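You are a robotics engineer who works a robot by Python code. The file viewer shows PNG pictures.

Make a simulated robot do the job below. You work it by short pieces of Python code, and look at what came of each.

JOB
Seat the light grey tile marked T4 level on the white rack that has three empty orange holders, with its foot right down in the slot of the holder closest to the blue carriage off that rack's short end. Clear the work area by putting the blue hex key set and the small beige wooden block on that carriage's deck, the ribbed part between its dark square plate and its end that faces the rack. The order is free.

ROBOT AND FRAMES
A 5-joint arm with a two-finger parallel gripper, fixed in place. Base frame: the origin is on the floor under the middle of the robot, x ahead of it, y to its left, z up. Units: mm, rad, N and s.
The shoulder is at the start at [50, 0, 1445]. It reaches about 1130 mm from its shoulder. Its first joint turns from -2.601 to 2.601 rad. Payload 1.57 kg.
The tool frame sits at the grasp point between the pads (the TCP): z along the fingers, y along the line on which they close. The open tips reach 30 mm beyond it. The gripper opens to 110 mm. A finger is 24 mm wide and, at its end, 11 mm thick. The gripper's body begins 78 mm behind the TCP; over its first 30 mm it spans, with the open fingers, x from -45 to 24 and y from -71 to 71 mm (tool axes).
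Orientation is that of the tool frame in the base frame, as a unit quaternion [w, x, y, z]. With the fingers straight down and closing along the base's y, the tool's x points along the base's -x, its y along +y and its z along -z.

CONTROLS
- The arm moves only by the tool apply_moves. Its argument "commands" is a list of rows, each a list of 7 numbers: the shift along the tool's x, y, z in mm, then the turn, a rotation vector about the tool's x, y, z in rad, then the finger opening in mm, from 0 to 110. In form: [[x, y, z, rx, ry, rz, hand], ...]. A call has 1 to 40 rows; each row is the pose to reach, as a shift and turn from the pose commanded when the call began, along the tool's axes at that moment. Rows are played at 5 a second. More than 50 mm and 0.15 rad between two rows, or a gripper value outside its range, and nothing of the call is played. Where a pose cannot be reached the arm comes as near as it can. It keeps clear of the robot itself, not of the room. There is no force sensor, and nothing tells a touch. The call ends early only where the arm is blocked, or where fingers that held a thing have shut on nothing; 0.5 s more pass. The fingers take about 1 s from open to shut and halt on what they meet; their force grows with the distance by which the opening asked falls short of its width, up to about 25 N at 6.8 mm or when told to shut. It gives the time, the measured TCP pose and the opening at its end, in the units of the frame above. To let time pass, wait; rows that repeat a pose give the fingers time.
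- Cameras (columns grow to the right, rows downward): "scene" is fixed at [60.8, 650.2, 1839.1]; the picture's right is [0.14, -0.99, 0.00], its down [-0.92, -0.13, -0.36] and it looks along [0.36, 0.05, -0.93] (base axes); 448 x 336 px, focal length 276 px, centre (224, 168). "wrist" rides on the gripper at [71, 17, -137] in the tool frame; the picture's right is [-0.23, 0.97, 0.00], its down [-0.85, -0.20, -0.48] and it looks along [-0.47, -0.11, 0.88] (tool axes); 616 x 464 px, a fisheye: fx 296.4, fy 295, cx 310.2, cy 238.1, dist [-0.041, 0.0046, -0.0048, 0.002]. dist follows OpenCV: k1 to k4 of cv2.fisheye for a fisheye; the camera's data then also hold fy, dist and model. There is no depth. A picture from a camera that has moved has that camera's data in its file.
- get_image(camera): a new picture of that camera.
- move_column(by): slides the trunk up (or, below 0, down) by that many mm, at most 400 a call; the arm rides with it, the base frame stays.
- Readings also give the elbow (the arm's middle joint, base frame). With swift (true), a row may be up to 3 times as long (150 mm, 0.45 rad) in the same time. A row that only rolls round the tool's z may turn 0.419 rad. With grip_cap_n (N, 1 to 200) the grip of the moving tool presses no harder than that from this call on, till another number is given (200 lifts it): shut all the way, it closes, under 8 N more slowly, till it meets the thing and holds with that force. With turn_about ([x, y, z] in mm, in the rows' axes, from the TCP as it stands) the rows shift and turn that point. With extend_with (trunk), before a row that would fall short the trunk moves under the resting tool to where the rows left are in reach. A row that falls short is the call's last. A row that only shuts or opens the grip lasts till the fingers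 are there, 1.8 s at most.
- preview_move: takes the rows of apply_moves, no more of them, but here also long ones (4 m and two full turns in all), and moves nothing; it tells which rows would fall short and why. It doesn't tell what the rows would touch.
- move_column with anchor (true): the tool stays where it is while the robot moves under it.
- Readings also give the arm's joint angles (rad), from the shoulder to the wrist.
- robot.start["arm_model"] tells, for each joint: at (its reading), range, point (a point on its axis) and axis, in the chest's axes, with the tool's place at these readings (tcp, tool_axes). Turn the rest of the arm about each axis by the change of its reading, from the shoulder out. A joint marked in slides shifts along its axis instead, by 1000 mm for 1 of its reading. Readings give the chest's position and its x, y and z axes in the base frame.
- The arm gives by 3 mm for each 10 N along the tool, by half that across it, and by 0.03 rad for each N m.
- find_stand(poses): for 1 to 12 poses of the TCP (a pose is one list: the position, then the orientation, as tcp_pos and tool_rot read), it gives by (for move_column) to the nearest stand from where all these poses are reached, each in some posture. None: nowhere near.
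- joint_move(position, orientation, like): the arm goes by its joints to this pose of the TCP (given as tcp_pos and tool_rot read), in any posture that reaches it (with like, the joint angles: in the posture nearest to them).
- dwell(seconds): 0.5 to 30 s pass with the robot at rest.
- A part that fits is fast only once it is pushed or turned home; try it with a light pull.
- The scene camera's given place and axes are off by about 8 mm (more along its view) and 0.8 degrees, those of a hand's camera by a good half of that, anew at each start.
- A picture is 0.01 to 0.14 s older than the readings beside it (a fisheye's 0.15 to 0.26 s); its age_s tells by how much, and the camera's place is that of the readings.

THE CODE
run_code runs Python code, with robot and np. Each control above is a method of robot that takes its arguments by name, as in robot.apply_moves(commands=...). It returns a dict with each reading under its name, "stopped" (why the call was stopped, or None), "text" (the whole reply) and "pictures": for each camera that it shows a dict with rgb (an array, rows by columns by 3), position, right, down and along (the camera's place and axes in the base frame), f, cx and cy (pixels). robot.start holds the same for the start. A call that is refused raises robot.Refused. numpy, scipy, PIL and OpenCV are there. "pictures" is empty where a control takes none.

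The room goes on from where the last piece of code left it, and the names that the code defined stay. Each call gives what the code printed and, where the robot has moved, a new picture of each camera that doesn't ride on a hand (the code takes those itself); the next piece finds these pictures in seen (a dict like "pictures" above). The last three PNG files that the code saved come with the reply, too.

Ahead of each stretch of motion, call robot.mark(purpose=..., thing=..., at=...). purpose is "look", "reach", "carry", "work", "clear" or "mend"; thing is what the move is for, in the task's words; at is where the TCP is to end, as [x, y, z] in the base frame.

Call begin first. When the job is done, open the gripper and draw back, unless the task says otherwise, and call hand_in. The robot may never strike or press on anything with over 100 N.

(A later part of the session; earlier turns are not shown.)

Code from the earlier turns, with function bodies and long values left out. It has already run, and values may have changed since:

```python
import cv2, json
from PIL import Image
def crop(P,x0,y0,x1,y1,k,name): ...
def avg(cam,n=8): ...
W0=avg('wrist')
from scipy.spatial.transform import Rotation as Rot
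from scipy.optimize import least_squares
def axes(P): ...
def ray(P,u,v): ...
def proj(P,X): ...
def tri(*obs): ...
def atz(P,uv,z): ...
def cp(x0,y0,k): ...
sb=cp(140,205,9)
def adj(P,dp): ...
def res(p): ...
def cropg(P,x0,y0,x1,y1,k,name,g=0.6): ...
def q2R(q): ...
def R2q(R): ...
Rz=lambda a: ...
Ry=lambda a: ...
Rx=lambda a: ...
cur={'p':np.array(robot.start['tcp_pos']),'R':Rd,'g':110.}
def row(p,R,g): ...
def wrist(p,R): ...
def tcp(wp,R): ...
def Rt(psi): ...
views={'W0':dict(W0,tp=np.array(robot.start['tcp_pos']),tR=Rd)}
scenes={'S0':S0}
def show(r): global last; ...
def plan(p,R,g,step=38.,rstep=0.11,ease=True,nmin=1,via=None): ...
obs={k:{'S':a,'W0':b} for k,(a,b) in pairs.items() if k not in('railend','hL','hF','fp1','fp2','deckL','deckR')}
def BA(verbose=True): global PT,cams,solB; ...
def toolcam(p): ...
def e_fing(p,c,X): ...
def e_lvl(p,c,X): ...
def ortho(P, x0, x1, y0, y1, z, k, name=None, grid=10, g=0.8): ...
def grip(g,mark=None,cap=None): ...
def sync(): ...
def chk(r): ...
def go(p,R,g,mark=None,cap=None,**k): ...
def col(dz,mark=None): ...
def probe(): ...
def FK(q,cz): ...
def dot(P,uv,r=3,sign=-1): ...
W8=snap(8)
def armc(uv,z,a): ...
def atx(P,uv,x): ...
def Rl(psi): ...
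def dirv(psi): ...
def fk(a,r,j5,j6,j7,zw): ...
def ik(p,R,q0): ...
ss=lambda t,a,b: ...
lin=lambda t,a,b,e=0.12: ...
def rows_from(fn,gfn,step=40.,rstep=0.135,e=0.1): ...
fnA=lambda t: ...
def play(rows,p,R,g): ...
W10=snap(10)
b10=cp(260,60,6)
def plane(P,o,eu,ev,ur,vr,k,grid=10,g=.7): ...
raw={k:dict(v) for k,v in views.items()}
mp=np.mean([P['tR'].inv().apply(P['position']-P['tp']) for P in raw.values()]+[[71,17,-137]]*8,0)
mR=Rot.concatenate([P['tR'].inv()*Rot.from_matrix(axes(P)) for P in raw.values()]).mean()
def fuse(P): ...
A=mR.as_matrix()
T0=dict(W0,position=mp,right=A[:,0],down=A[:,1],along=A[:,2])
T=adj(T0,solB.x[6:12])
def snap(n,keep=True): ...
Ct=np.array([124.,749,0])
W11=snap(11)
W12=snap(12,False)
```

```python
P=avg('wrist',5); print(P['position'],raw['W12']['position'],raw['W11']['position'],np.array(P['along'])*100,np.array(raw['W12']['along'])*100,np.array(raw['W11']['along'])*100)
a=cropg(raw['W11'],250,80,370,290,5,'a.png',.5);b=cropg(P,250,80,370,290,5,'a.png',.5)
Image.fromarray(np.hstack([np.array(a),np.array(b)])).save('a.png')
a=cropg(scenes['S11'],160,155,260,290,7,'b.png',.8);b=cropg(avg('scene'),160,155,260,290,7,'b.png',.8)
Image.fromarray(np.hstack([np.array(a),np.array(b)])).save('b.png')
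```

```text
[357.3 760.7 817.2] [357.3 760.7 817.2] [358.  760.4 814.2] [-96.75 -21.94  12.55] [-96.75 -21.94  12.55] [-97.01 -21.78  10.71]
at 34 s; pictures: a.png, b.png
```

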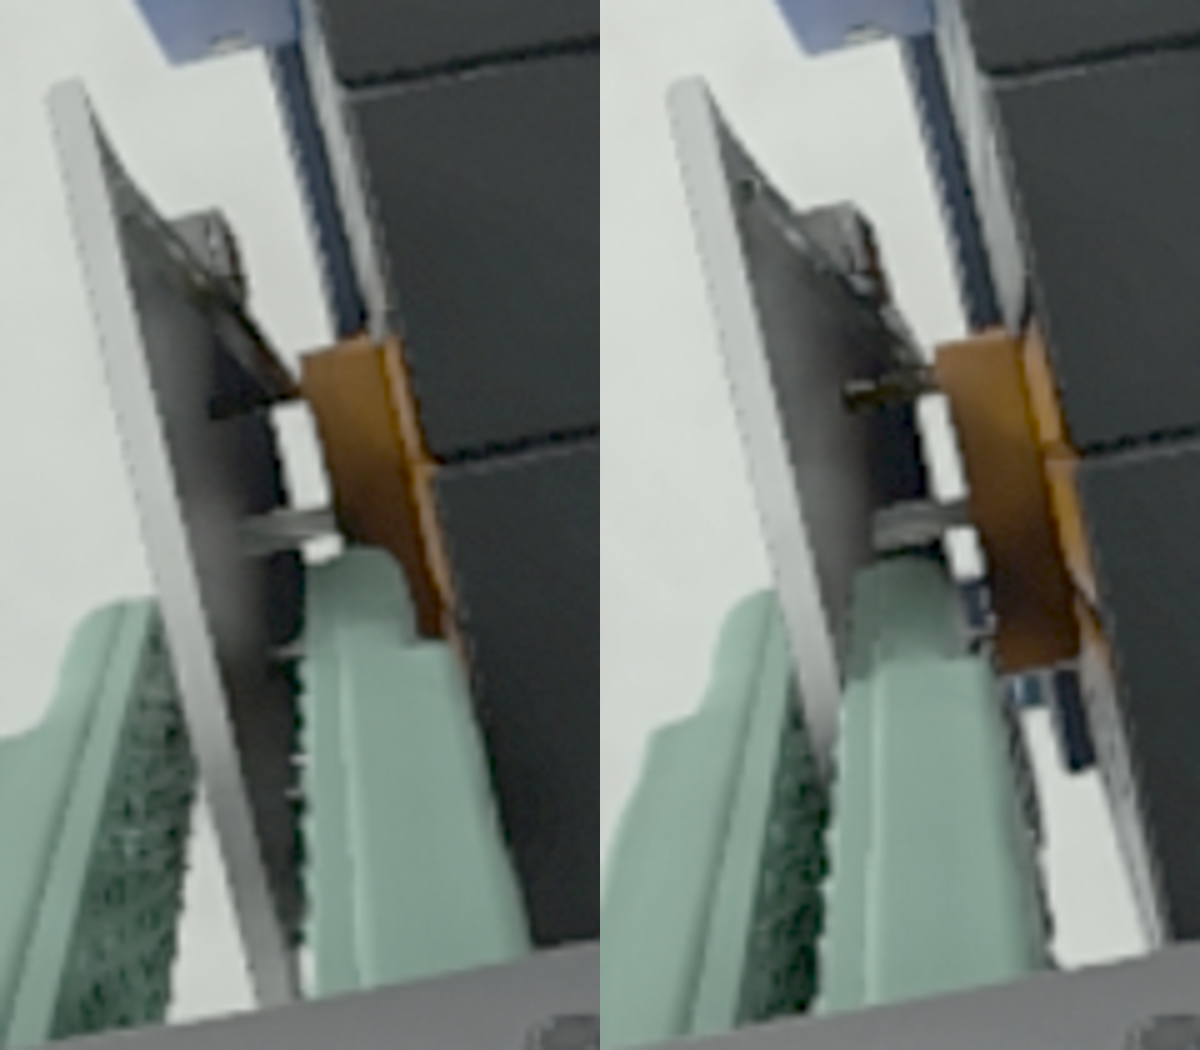

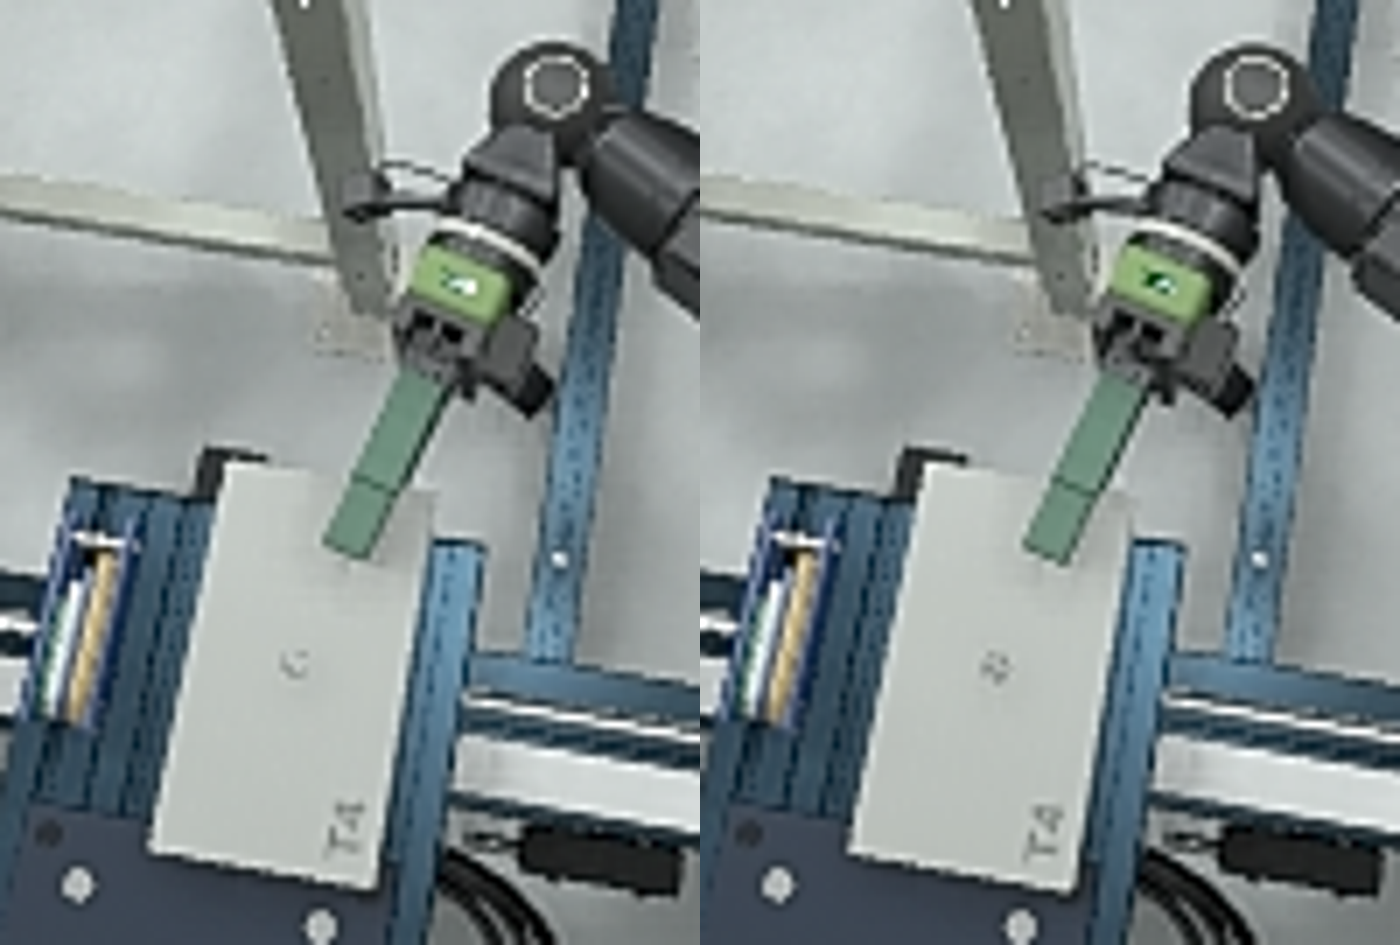

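```python
col(14,mark=('carry','light grey tile marked T4'))
W13=snap(13,False)
a=cropg(raw['W11'],250,80,370,290,5,'a.png',.5);b=cropg(W13,250,80,370,290,5,'a.png',.5)
Image.fromarray(np.hstack([np.array(a),np.array(b)])).save('a.png')
```

```text
None t 34.9 tcp [207.3, 728.7, 844.0] [-0.559, 0.565, 0.431, -0.428] g 3.9 q [-1.044, 0.0, 0.0, 0.25, -1.58, 1.833, -0.002] chest [-0.7, 0.2, 846.0]
 cmd [207.07 726.74 845.33]
at 35 s; pictures: scene, w.png, a.png
```

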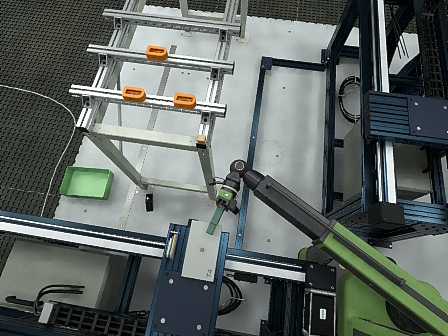

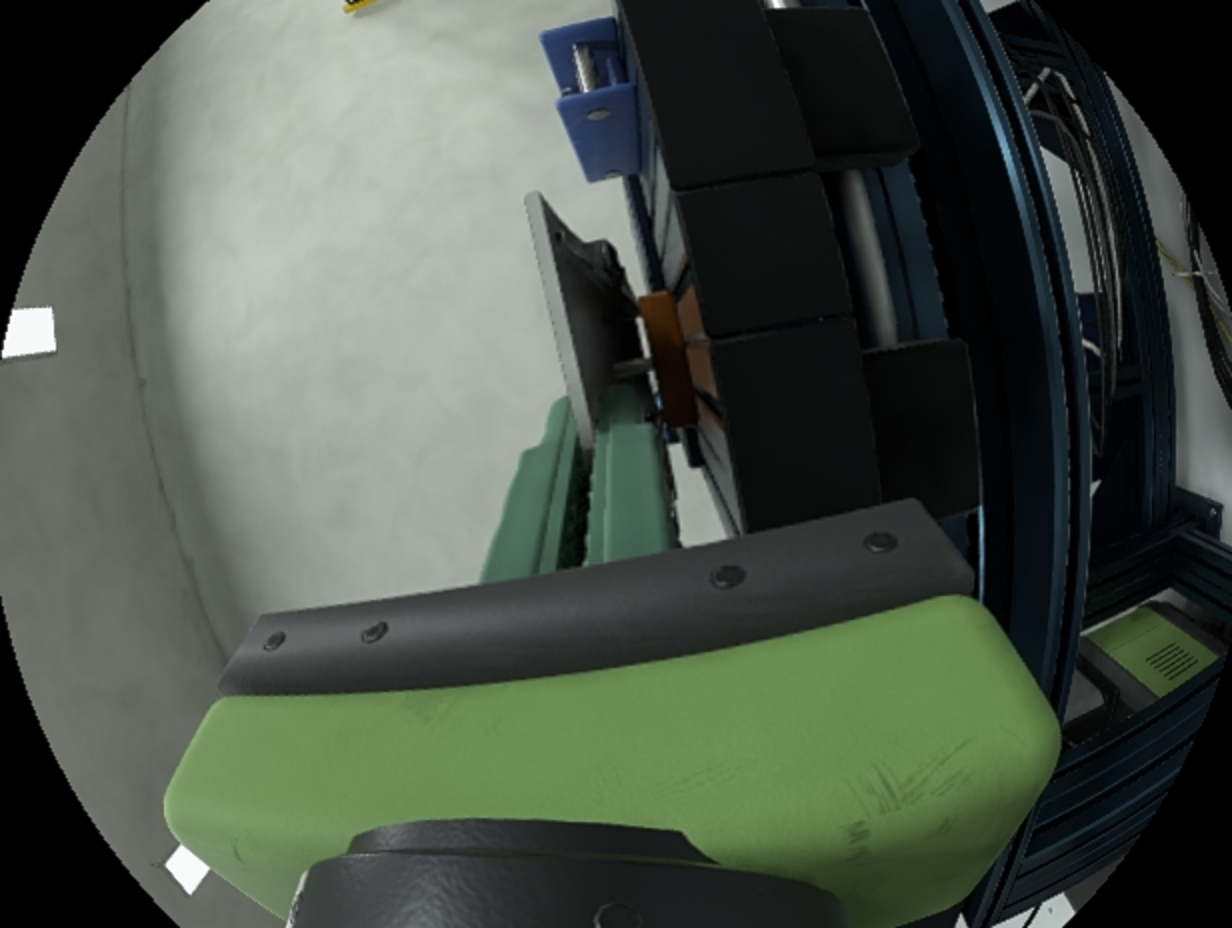

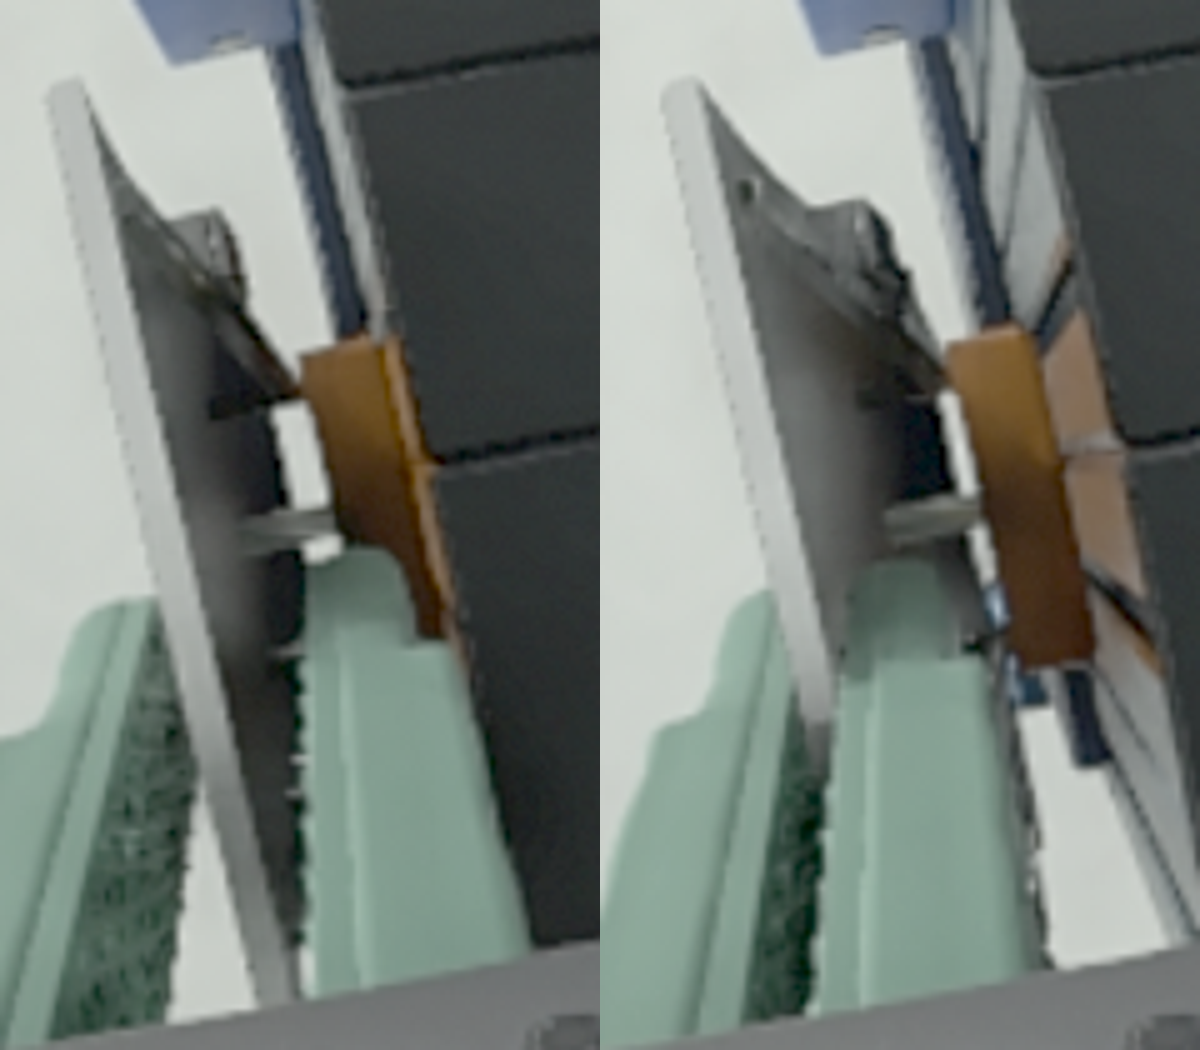

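```python
cropg(raw['W11'],290,130,360,230,11,'a.png',.5);cropg(W13,290,130,360,230,11,'b.png',.5);cropg(W10,285,115,355,205,11,'c.png',.5)
```

```text
at 35 s; pictures: a.png, b.png, c.png
```

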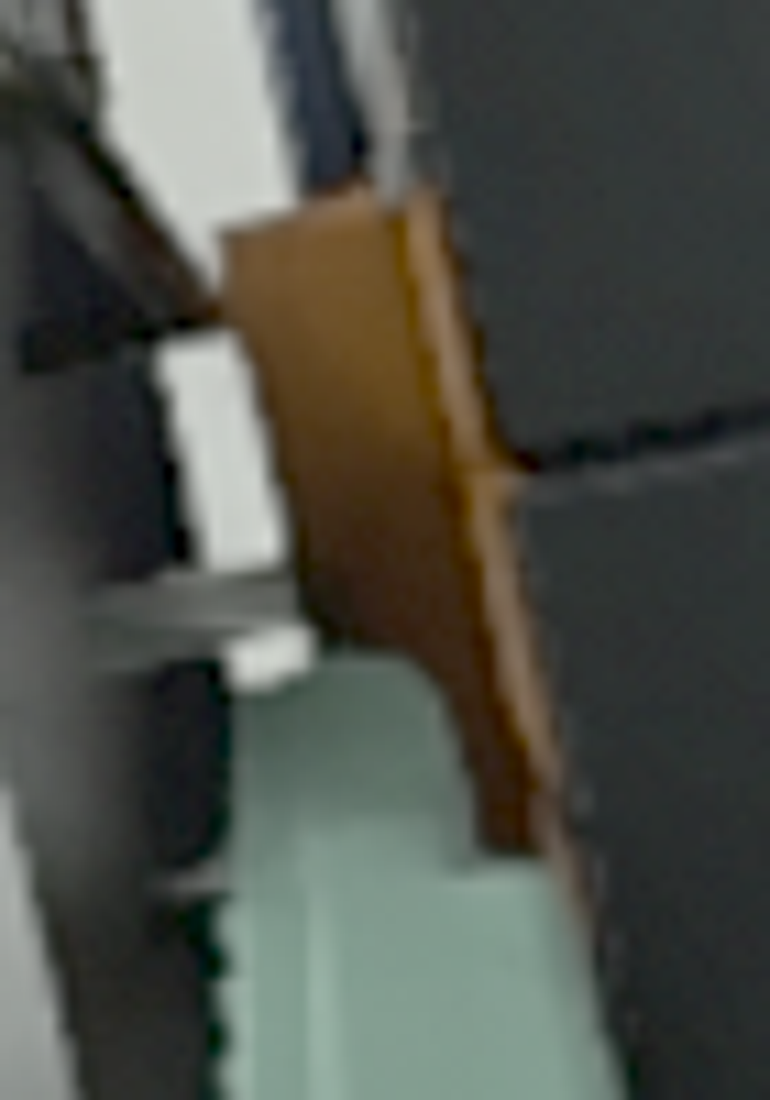

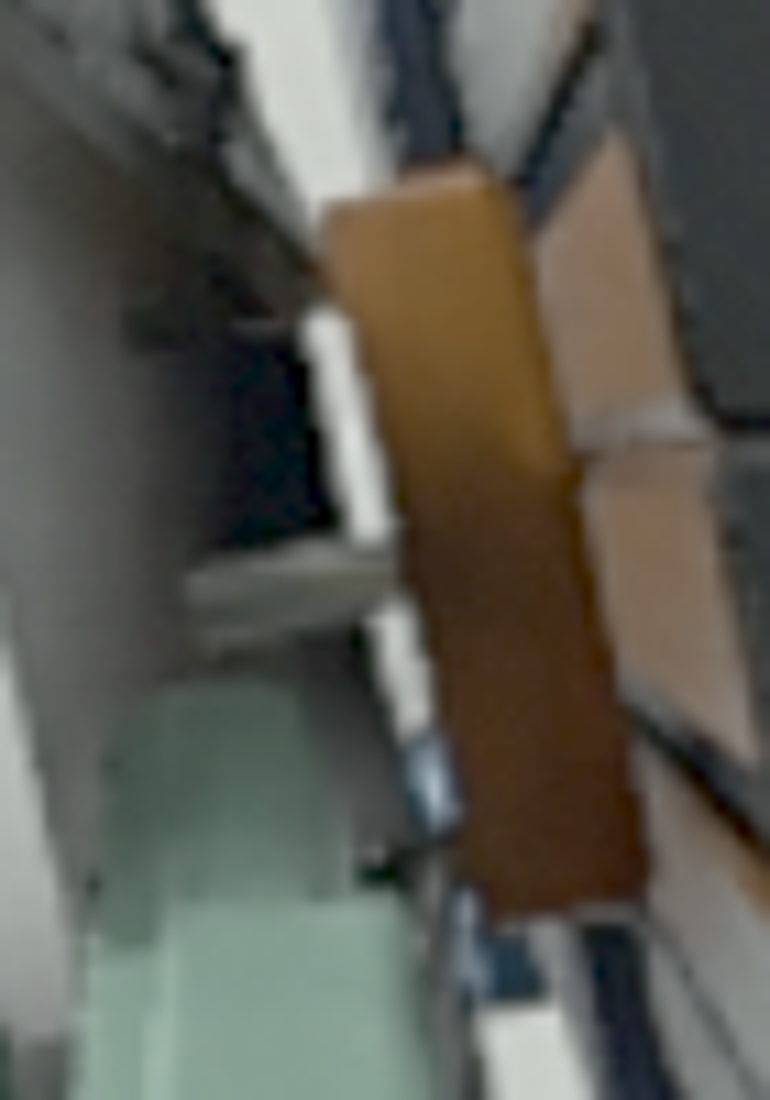

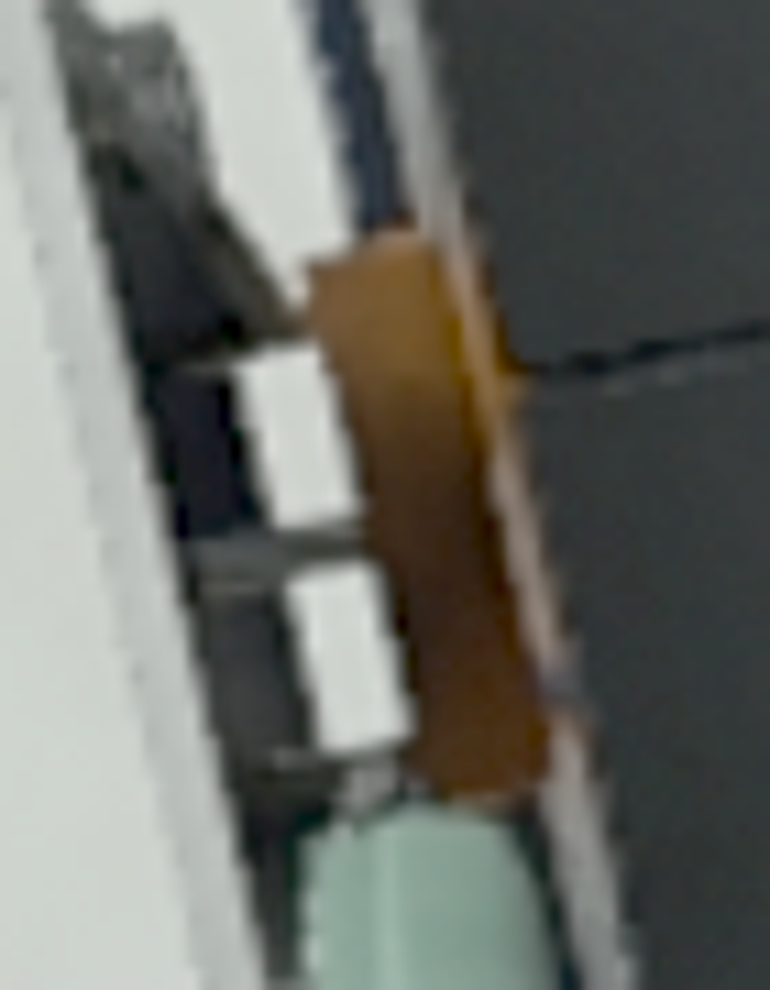

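```python
from scipy.ndimage import map_coordinates, gaussian_filter1d
a11=cp(240,60,5)
for k,uv in dict(tileC=a11(95,190),dj1=a11(393,192),dj2=a11(484,566),kk2=a11(222,166)).items(): obs[k]['W11']=uv
BA(False); print({k:PT[k] for k in PT if k[:2] in ('ti','sc','de','hs','M1')})
def edge_meas(P,X,D,rng=2.5):
    uv=proj(P,X); t=proj(P,X+D)-uv; t/=np.linalg.norm(t,axis=1)[:,None]; n=np.c_[-t[:,1],t[:,0]]
    s=np.arange(-rng-1,rng+1.01,.125); im=P['rgb'].astype(float); out=[];wt=[]
    for p,nn,tt in zip(uv,n,t):
        pr=np.mean([[map_coordinates(im[:,:,c],[p[1]+s*nn[1]+o*tt[1],p[0]+s*nn[0]+o*tt[0]],order=1) for c in range(3)] for o in(-1,-.5,0,.5,1)],0)
        gl=gaussian_filter1d(pr,5,axis=1,order=1); g=np.linalg.norm(gl,axis=0); g[np.abs(s)>rng]=0; i=g.argmax(); out.append(p+s[i]*nn); wt.append(g[i]*8)
    return np.array(out),n,np.array(wt)
def seg(a,b,n): a=np.array(a,float);b=np.array(b,float); return a+np.linspace(0,1,n)[:,None]*(b-a),np.tile((b-a)/np.linalg.norm(b-a),(n,1))
def cat(l): return np.vstack([a for a,b in l]),np.vstack([b for a,b in l])
HL,HW=94.7,54.8
def tf(x,X): return Rot.from_euler('ZYX',x[3:],degrees=True).apply(X)+x[:3]
def fitpose(x0,sets,prior=None,its=(3,2,1.5,1.5)):
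    x=np.array(x0,float)
    for rng in its:
        M=[]
        for P,(X,D),sg in sets:
            Xw=tf(x,X); m,n,w=edge_meas(P,Xw,tf(x,X+D)-Xw,rng); M.append((P,X,m,n,np.clip(w/10,0,1)/sg))
        f=lambda x:np.concatenate([((proj(P,tf(x,X))-m)*n).sum(1)*w for P,X,m,n,w in M]+[(x-x0)/(prior if prior is not None else 50)])
        s=least_squares(f,x,loss='cauchy',f_scale=1.5); x=s.x
    return x,np.sqrt(np.diag(np.linalg.inv(s.jac.T@s.jac))),np.median(np.abs(s.fun))
def box(hx,hy,z0,z1):
    c=[(hx,hy),(hx,-hy),(-hx,-hy),(-hx,hy)]
    return [seg((*c[i],z),(*c[(i+1)%4],z),20)[0] for i in range(4) for z in(z0,z1)]+[seg((*c[i],z0),(*c[i],z1),4)[0] for i in range(4)]
def overlay(P,lines,x0,y0,x1,y1,k,g=.6):
    im=np.array(cropg(P,x0,y0,x1,y1,k,'/tmp/t.jpg',g))
    for L_,c in lines:
        uv=(proj(P,L_)+.5-[x0,y0])*k; cv2.polylines(im,[np.round(uv*16).astype(np.int32)],False,c,1,cv2.LINE_AA,4)
    return im
FX,FY,FZ0,FZ1=8,28,-17,-30
tl=lambda x:[(tf(x,L_),(255,0,0)) for L_ in box(HL,HW,0,-4)]+[(tf(x,L_),(0,255,255)) for L_ in box(FX,FY,FZ0,FZ1)]
mS=cat([seg((-85,HW,0),(65,HW,0),20),seg((-85,-HW,0),(65,-HW,0),20),seg((-HL,-45,0),(-HL,45,0),15)])
mW=cat([seg((HL,50,0),(HL,10,0),12),seg((HL,48,-4),(HL,10,-4),12),seg((HL,HW,-1),(HL,HW,-3),3),seg((FX,17,FZ0),(FX,5,FZ0),6),seg((-HL,22,-4),(-HL,5,-4),6)])
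Sc=cams['S']; S11=dict(Sc,rgb=scenes['S11']['rgb']); S13=dict(Sc,rgb=scenes['S13']['rgb']); C13=adj(W13,solB.x[6:12])
x11=fitpose([123.5,749.3,833.7,0,0,0],[(S11,mS,.3),(cams['W11'],mW,.3)]);print(x11)
x13=fitpose([123.5,749.3,839,0,-4,0],[(S13,mS,.3),(C13,mW,.3)]);print(x13)
Image.fromarray(np.hstack([overlay(cams['W11'],tl(x11[0]),250,80,370,290,5),overlay(C13,tl(x13[0]),250,80,370,290,5)])).save('a.png')
```

```text
cost 74.07433125546021 scene [ -0.16   1.22   7.83  -5.25 -16.14 -10.78] mount [ 5.2   4.26 -7.04 16.33  6.76 -2.45] sd [0.43 0.53 0.55 1.36 1.76 1.26]
{'tileT4': array([ 28.62, 694.46, 834.29]), 'tileB': array([ 28.22, 804.56, 833.91]), 'tileC': array([217.09, 803.79, 833.55]), 'tileD': array([218.12, 694.55, 834.25]), 'screw': array([123.21, 748.44, 842.62]), 'hs1': array([642.61, 886.1 , 945.04]), 'hs0': array([642.12, 904.79, 946.11]), 'M1': array([618.64, 913.97, 941.6 ]), 'deckL': array([200.03, 888.15, 803.85]), 'deckLb': array([197.94, 890.08, 760.35])}
(array([122.24, 749.56, 833.93,  -0.05,   0.19,   0.05]), array([0.25, 0.16, 0.13, 0.13, 0.06, 0.25]), np.float64(0.4408932072263613))
(array([122.54, 749.94, 838.9 ,  -0.02,  -4.53,  -0.09]), array([0.26, 0.16, 0.13, 0.14, 0.06, 0.28]), np.float64(0.4255500608203089))
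at 35 s; pictures: a.png
```

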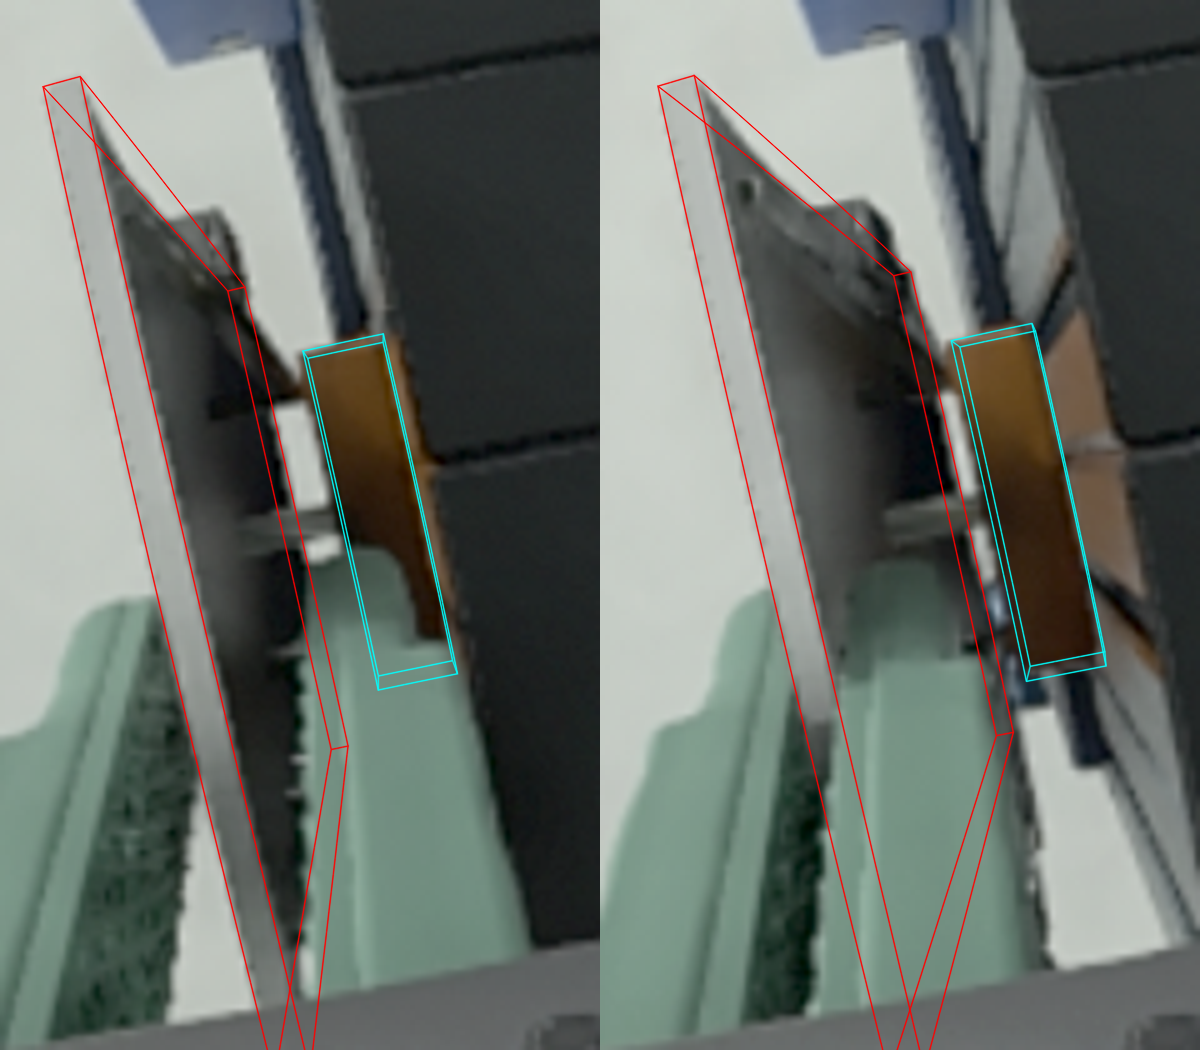

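```python
p0=cur['p'].copy();R0=cur['R'];c0=np.array([122.5,749.8,p0[2]]);c1_=np.array([142,729,p0[2]])
fn=lambda t:(c0+(c1_-c0)*t+Rz(-27*t).apply(p0-c0),Rz(-27*t)*R0)
pe,Re=fn(1); print(ik(pe,Re,[-1.57,1.5,0]))
robot.mark(purpose='carry',thing='light grey tile marked T4',at=[float(pe[0]),float(pe[1]),833.])
play(rows_from(fn,lambda t:0,step=20,rstep=.08,e=.2),pe,Re,0)
col(-12)
W14=snap(14,False)
grip(18,mark=('reach','light grey tile marked T4'))
W15=snap(15,False)
```

```text
[  0.99 610.18  -1.57   1.42  -0.  ]
None t 36.8 tcp [207.5, 669.7, 843.5] [0.646, -0.645, -0.288, 0.29] g 3.9 q [-0.991, 0.0, 0.0, 0.093, -1.569, 1.421, 0.0] chest [-0.2, 0.5, 843.0]
 cmd [206.88 670.06 845.33] [-64.6   64.6   28.76 -28.76]
None t 37.5 tcp [208.4, 669.9, 837.8] [0.651, -0.64, -0.285, 0.293] g 3.9 q [-0.991, 0.0, 0.0, 0.093, -1.552, 1.422, 0.002] chest [-0.4, 0.5, 832.6]
 cmd [206.88 670.06 833.33]
None t 38.2 tcp [207.0, 670.4, 834.0] [0.648, -0.646, -0.287, 0.285] g 18.2 q [-0.991, 0.0, 0.0, 0.089, -1.569, 1.412, -0.003] chest [-0.4, 0.8, 832.7]
at 39 s; pictures: scene, w.png
```

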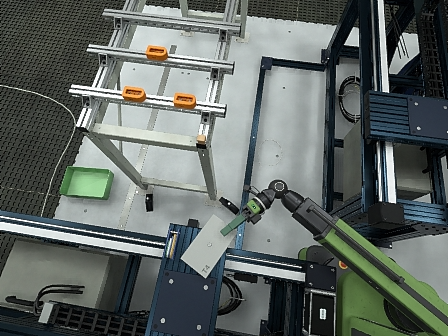

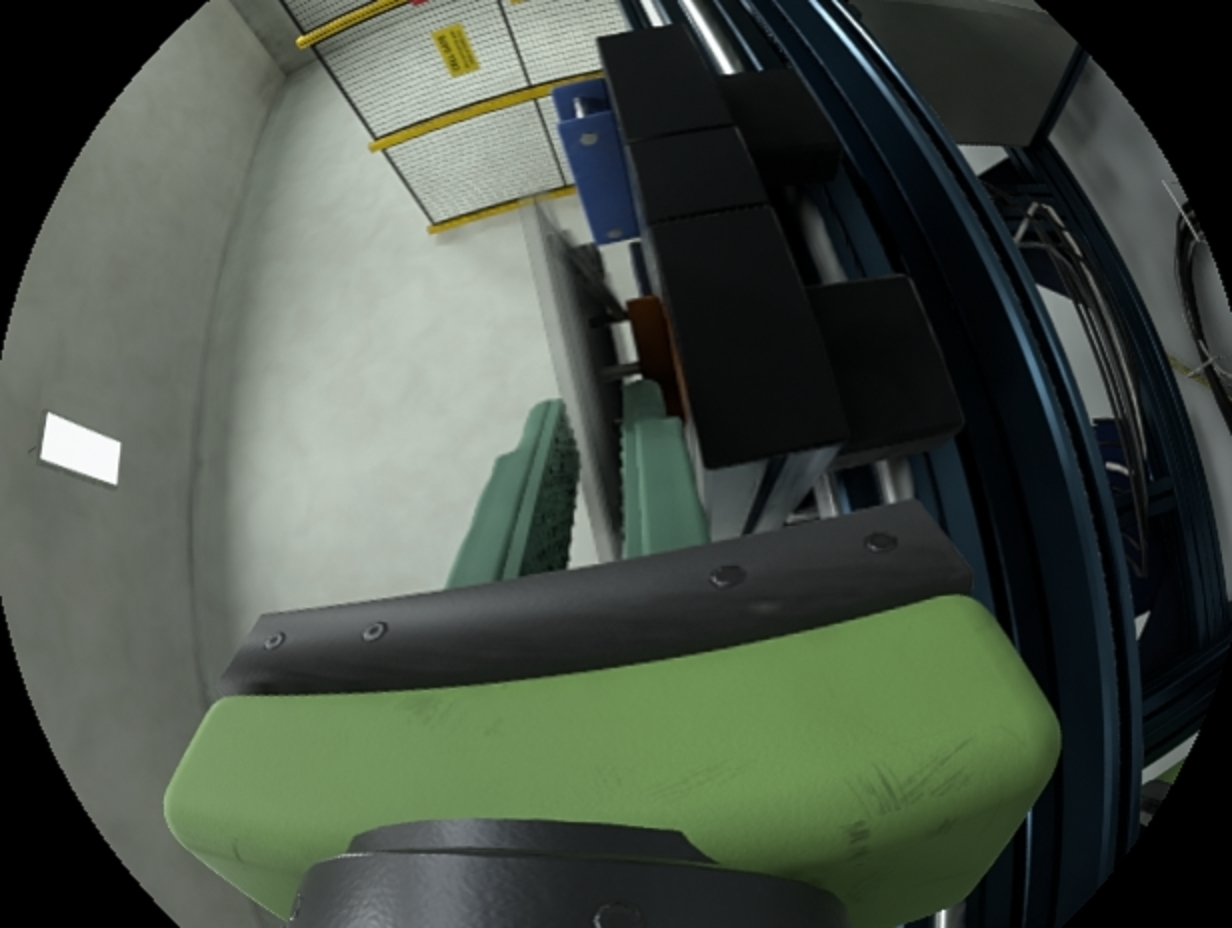

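```python
W15=snap(15,False); S15=dict(Sc,rgb=scenes['S15']['rgb']); C15=adj(W15,solB.x[6:12])
x15=fitpose([142,729,833.9,-27,0,0],[(S15,mS,.3),(C15,mW,.3)]);print(x15)
Image.fromarray(np.hstack([overlay(C15,tl(x15[0]),250,80,370,290,5),overlay(S15,tl(x15[0]),160,185,280,290,10,.8)])).save('a.png')
print(probe())
```

```text
(array([143.09, 727.78, 835.3 , -27.23,   0.17,  -0.06]), array([0.23, 0.21, 0.12, 0.14, 0.06, 0.23]), np.float64(0.47950377122060306))
[np.float64(-4.0), np.float64(-3.0), np.float64(-2.0), np.float64(-1.0), np.float64(0.0), np.float64(1.0), np.float64(2.0), np.float64(3.0)]
at 39 s; pictures: scene, w.png, a.png
```

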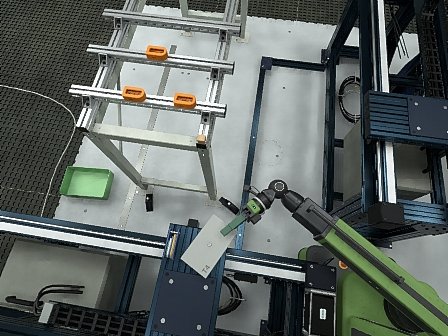

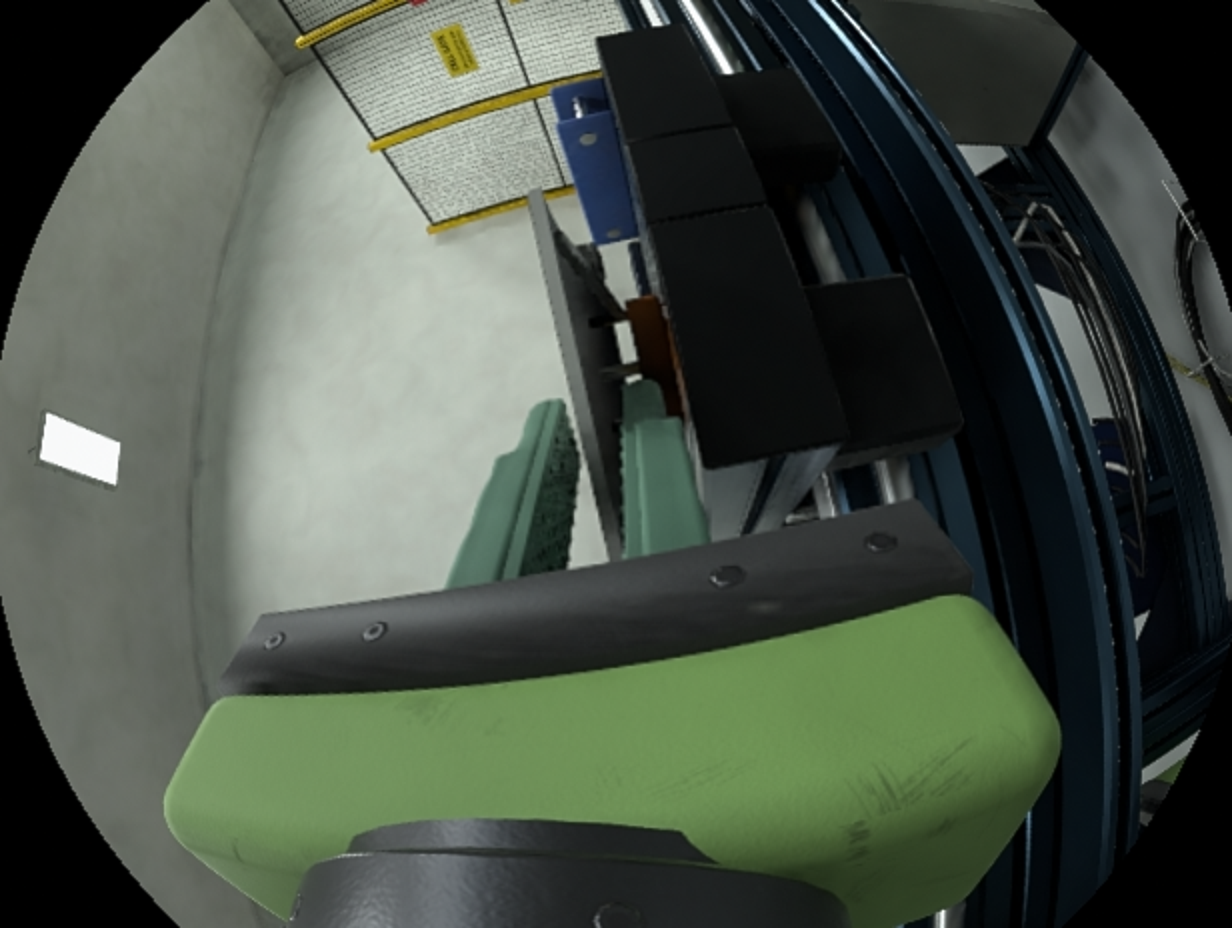

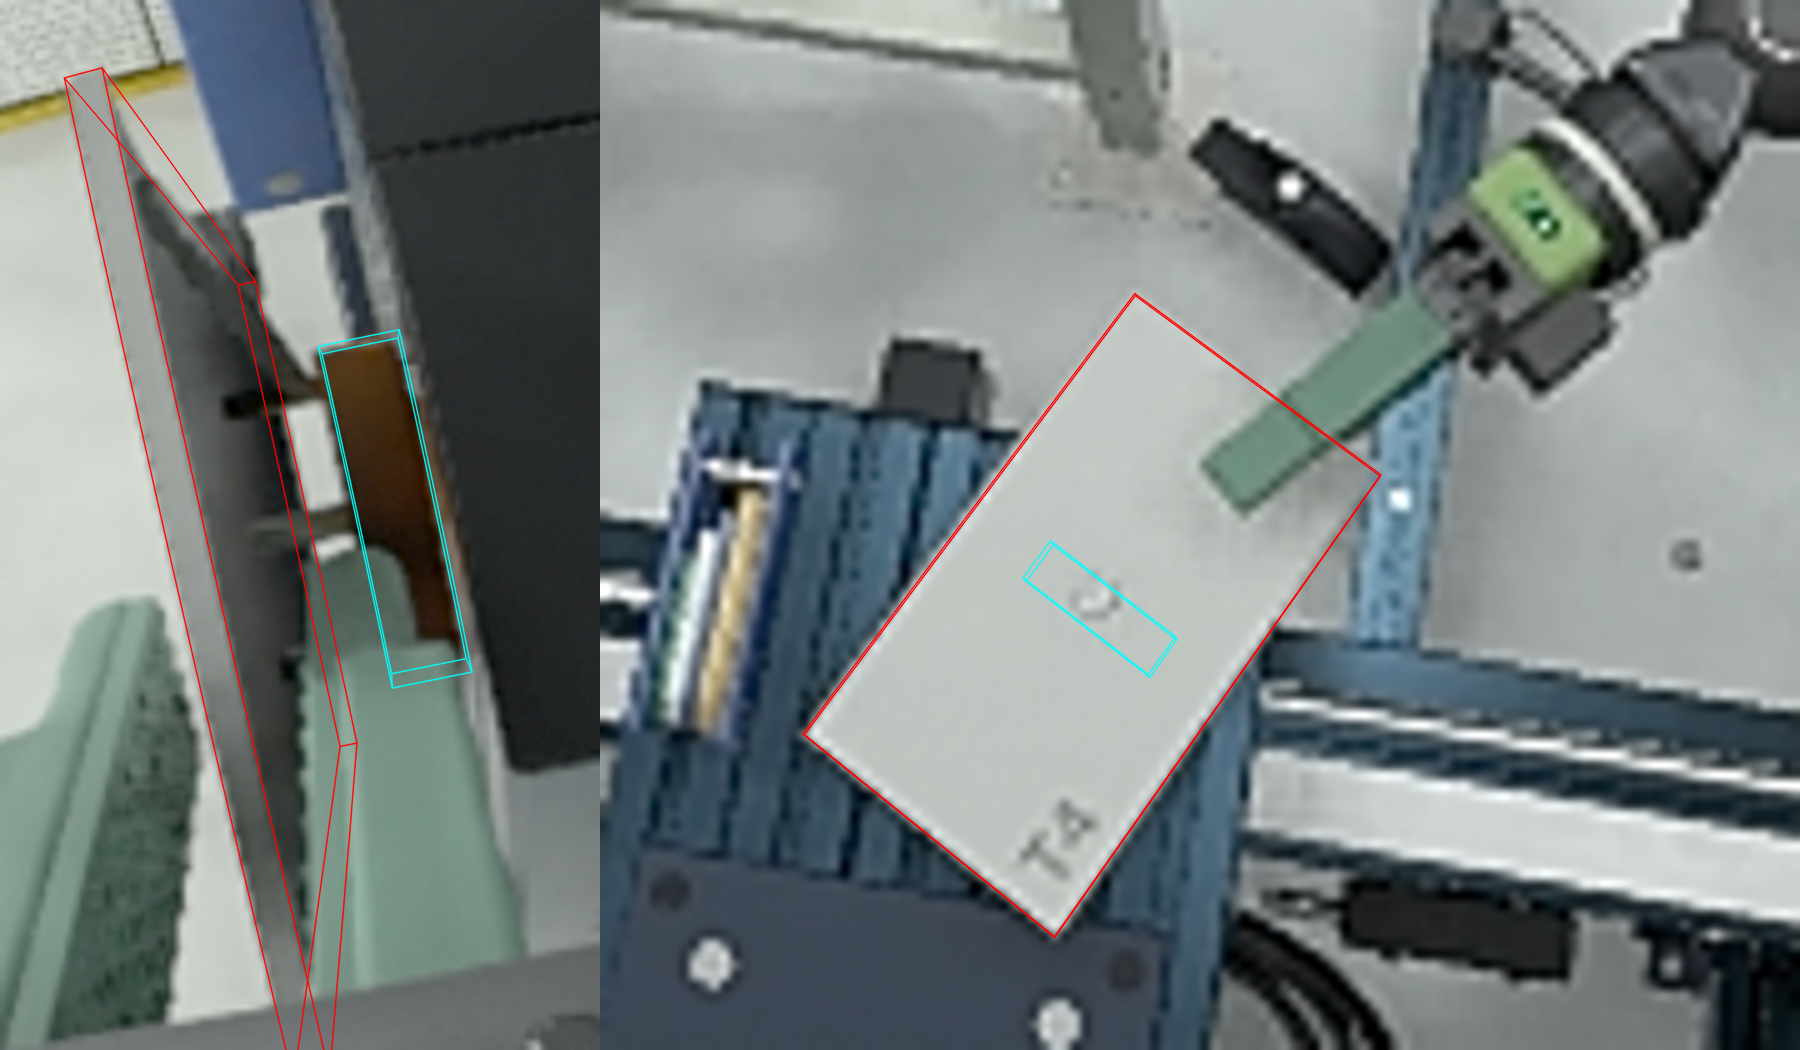

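```python
cur['R']=Rl(137.8); z=cur['p'][2]; p0=cur['p'].copy(); c=np.array([143.3,727.8,z])
off=p0-(c-86*dirv(137.8))
fn=lambda t:(c-(86-20*t)*dirv(137.8+27*t)+off*(1-t),Rl(137.8+27*t))
pe,Re=fn(1); print(off,ik(pe,Re,[-1.57,1.5,0]))
robot.mark(purpose='reach',thing='light grey tile marked T4',at=[float(v) for v in pe])
play(rows_from(fn,lambda t:18,step=20,rstep=.09,e=.2),pe,Re,18)
W16=snap(16)
grip(0)
W17=snap(17,False)
Image.fromarray(np.hstack([overlay(P,[],240,60,380,290,5) for P in(W16,W17)])).save('a.png')
```

```text
[-0.13  0.03  0.  ] [  1.03 754.68  -1.57   1.84   0.  ]
None t 41.7 tcp [206.4, 710.8, 832.1] [0.562, -0.561, -0.431, 0.428] g 18.2 q [-1.033, 0.0, 0.0, 0.236, -1.573, 1.845, -0.005] chest [-0.5, 0.8, 832.7]
 cmd [206.99 710.5  833.33] [-56.17  56.17  42.95 -42.95]
None t 42.2 tcp [205.2, 711.3, 837.5] [0.567, -0.557, -0.427, 0.432] g 4.2 q [-1.035, 0.0, 0.0, 0.234, -1.555, 1.841, 0.0] chest [-0.5, 0.5, 832.9]
at 42 s; pictures: scene, w.png, a.png
```

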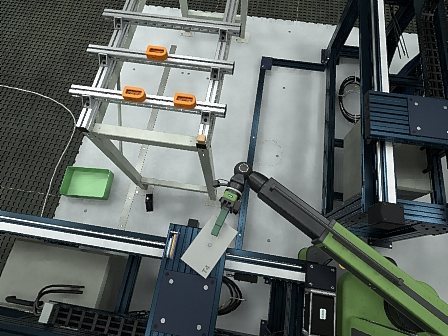

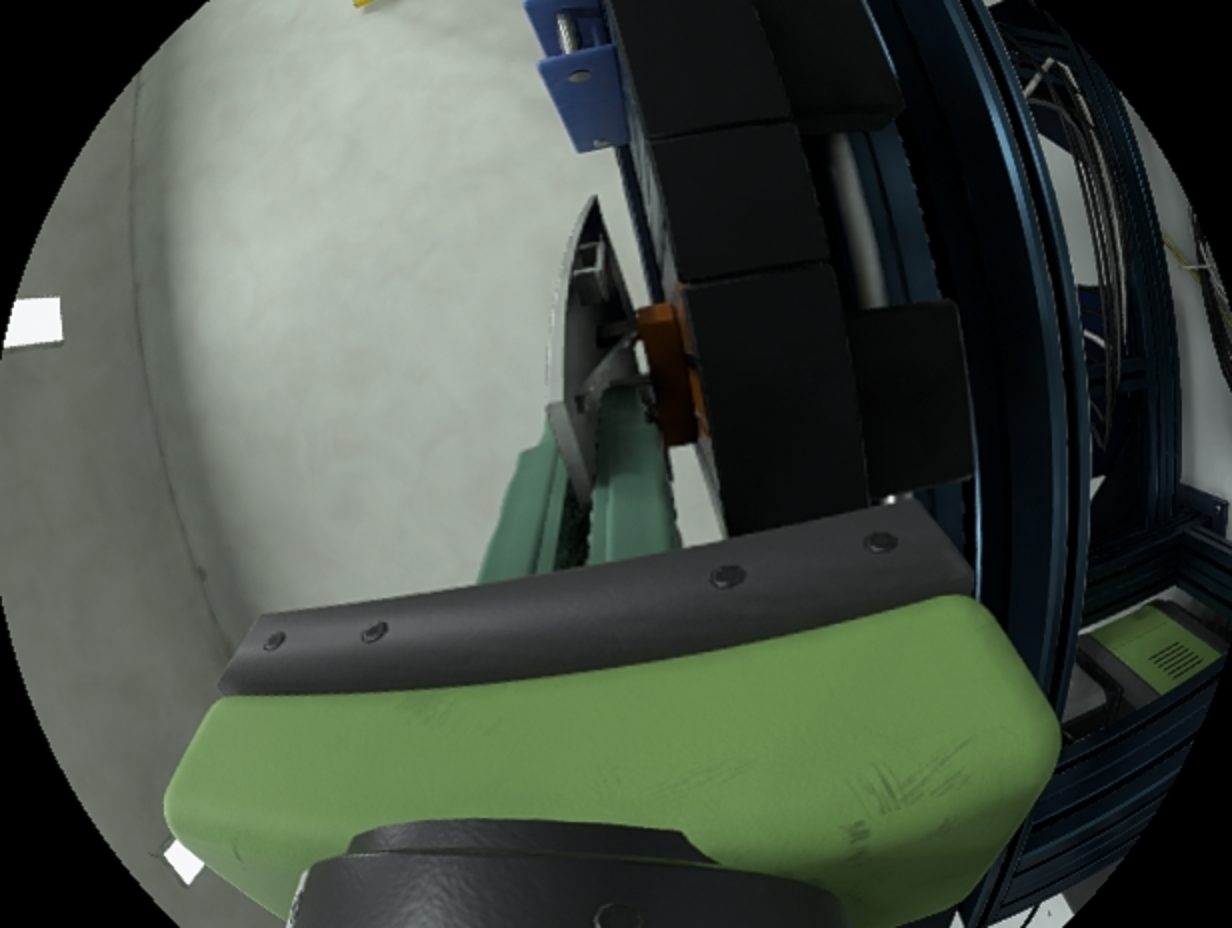

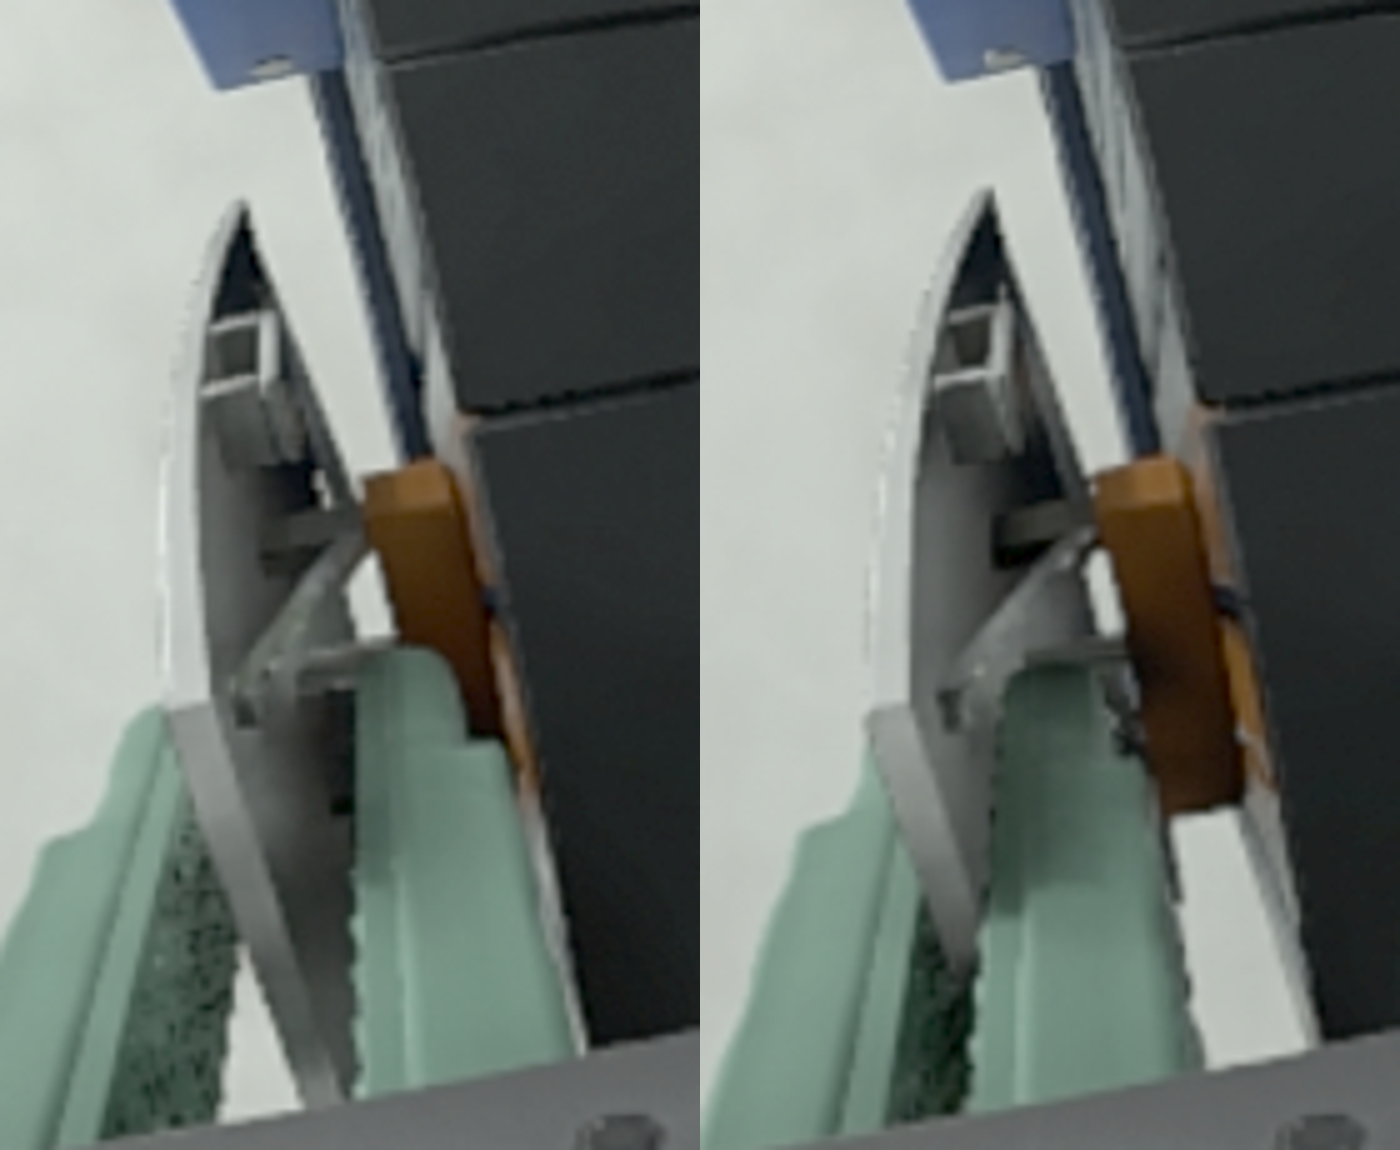

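```python
col(160,mark=('carry','light grey tile marked T4'))
W18=snap(18)
a16=cp(240,60,5)
for k,uv in dict(dj1=a16(383,68),dj2=a16(470,425),kk2=a16(217,92)).items(): obs[k]['W16']=uv
mW2=cat([seg((HL,50,0),(HL,30,0),8),seg((HL,50,-4),(HL,35,-4),6),seg((HL,HW,-1),(HL,HW,-3),3),seg((85,HW,-4),(25,HW,-4),10),seg((-30,HW,-4),(-85,HW,-4),6),seg((-HL,50,-4),(-HL,42,-4),3),seg((FX,17,FZ0),(FX,5,FZ0),5)])
S16=dict(Sc,rgb=scenes['S16']['rgb']);C16=adj(W16,solB.x[6:12]);S18=dict(Sc,rgb=scenes['S18']['rgb']);C18=adj(W18,solB.x[6:12])
x16=fitpose([143,728,834,-27.2,0,0],[(S16,mS,.3),(C16,mW2,.3)]);print(x16)
x18=fitpose([143,728,990,-27.2,-3,0],[(S18,mS,.3),(C18,mW2,.3)]);print(x18)
Image.fromarray(np.hstack([overlay(C16,tl(x16[0]),240,60,380,290,5),overlay(C18,tl(x18[0]),240,60,380,290,5)])).save('a.png')
```

```text
None t 44.5 tcp [204.8, 711.6, 991.5] [-0.56, 0.563, 0.43, -0.429] g 4.2 q [-1.035, 0.0, 0.0, 0.236, -1.574, 1.843, 0.0] chest [-0.2, 0.3, 992.7]
 cmd [206.99 710.5  993.33]
(array([143.38, 727.69, 835.13, -27.31,   0.82,  -0.12]), array([0.25, 0.19, 0.14, 0.11, 0.08, 0.23]), np.float64(0.7255561365861942))
(array([143.69, 727.98, 988.84, -26.75,  -2.56,   0.78]), array([0.21, 0.15, 0.15, 0.09, 0.07, 0.25]), np.float64(0.4720075035579768))
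at 45 s; pictures: scene, w.png, a.png
```

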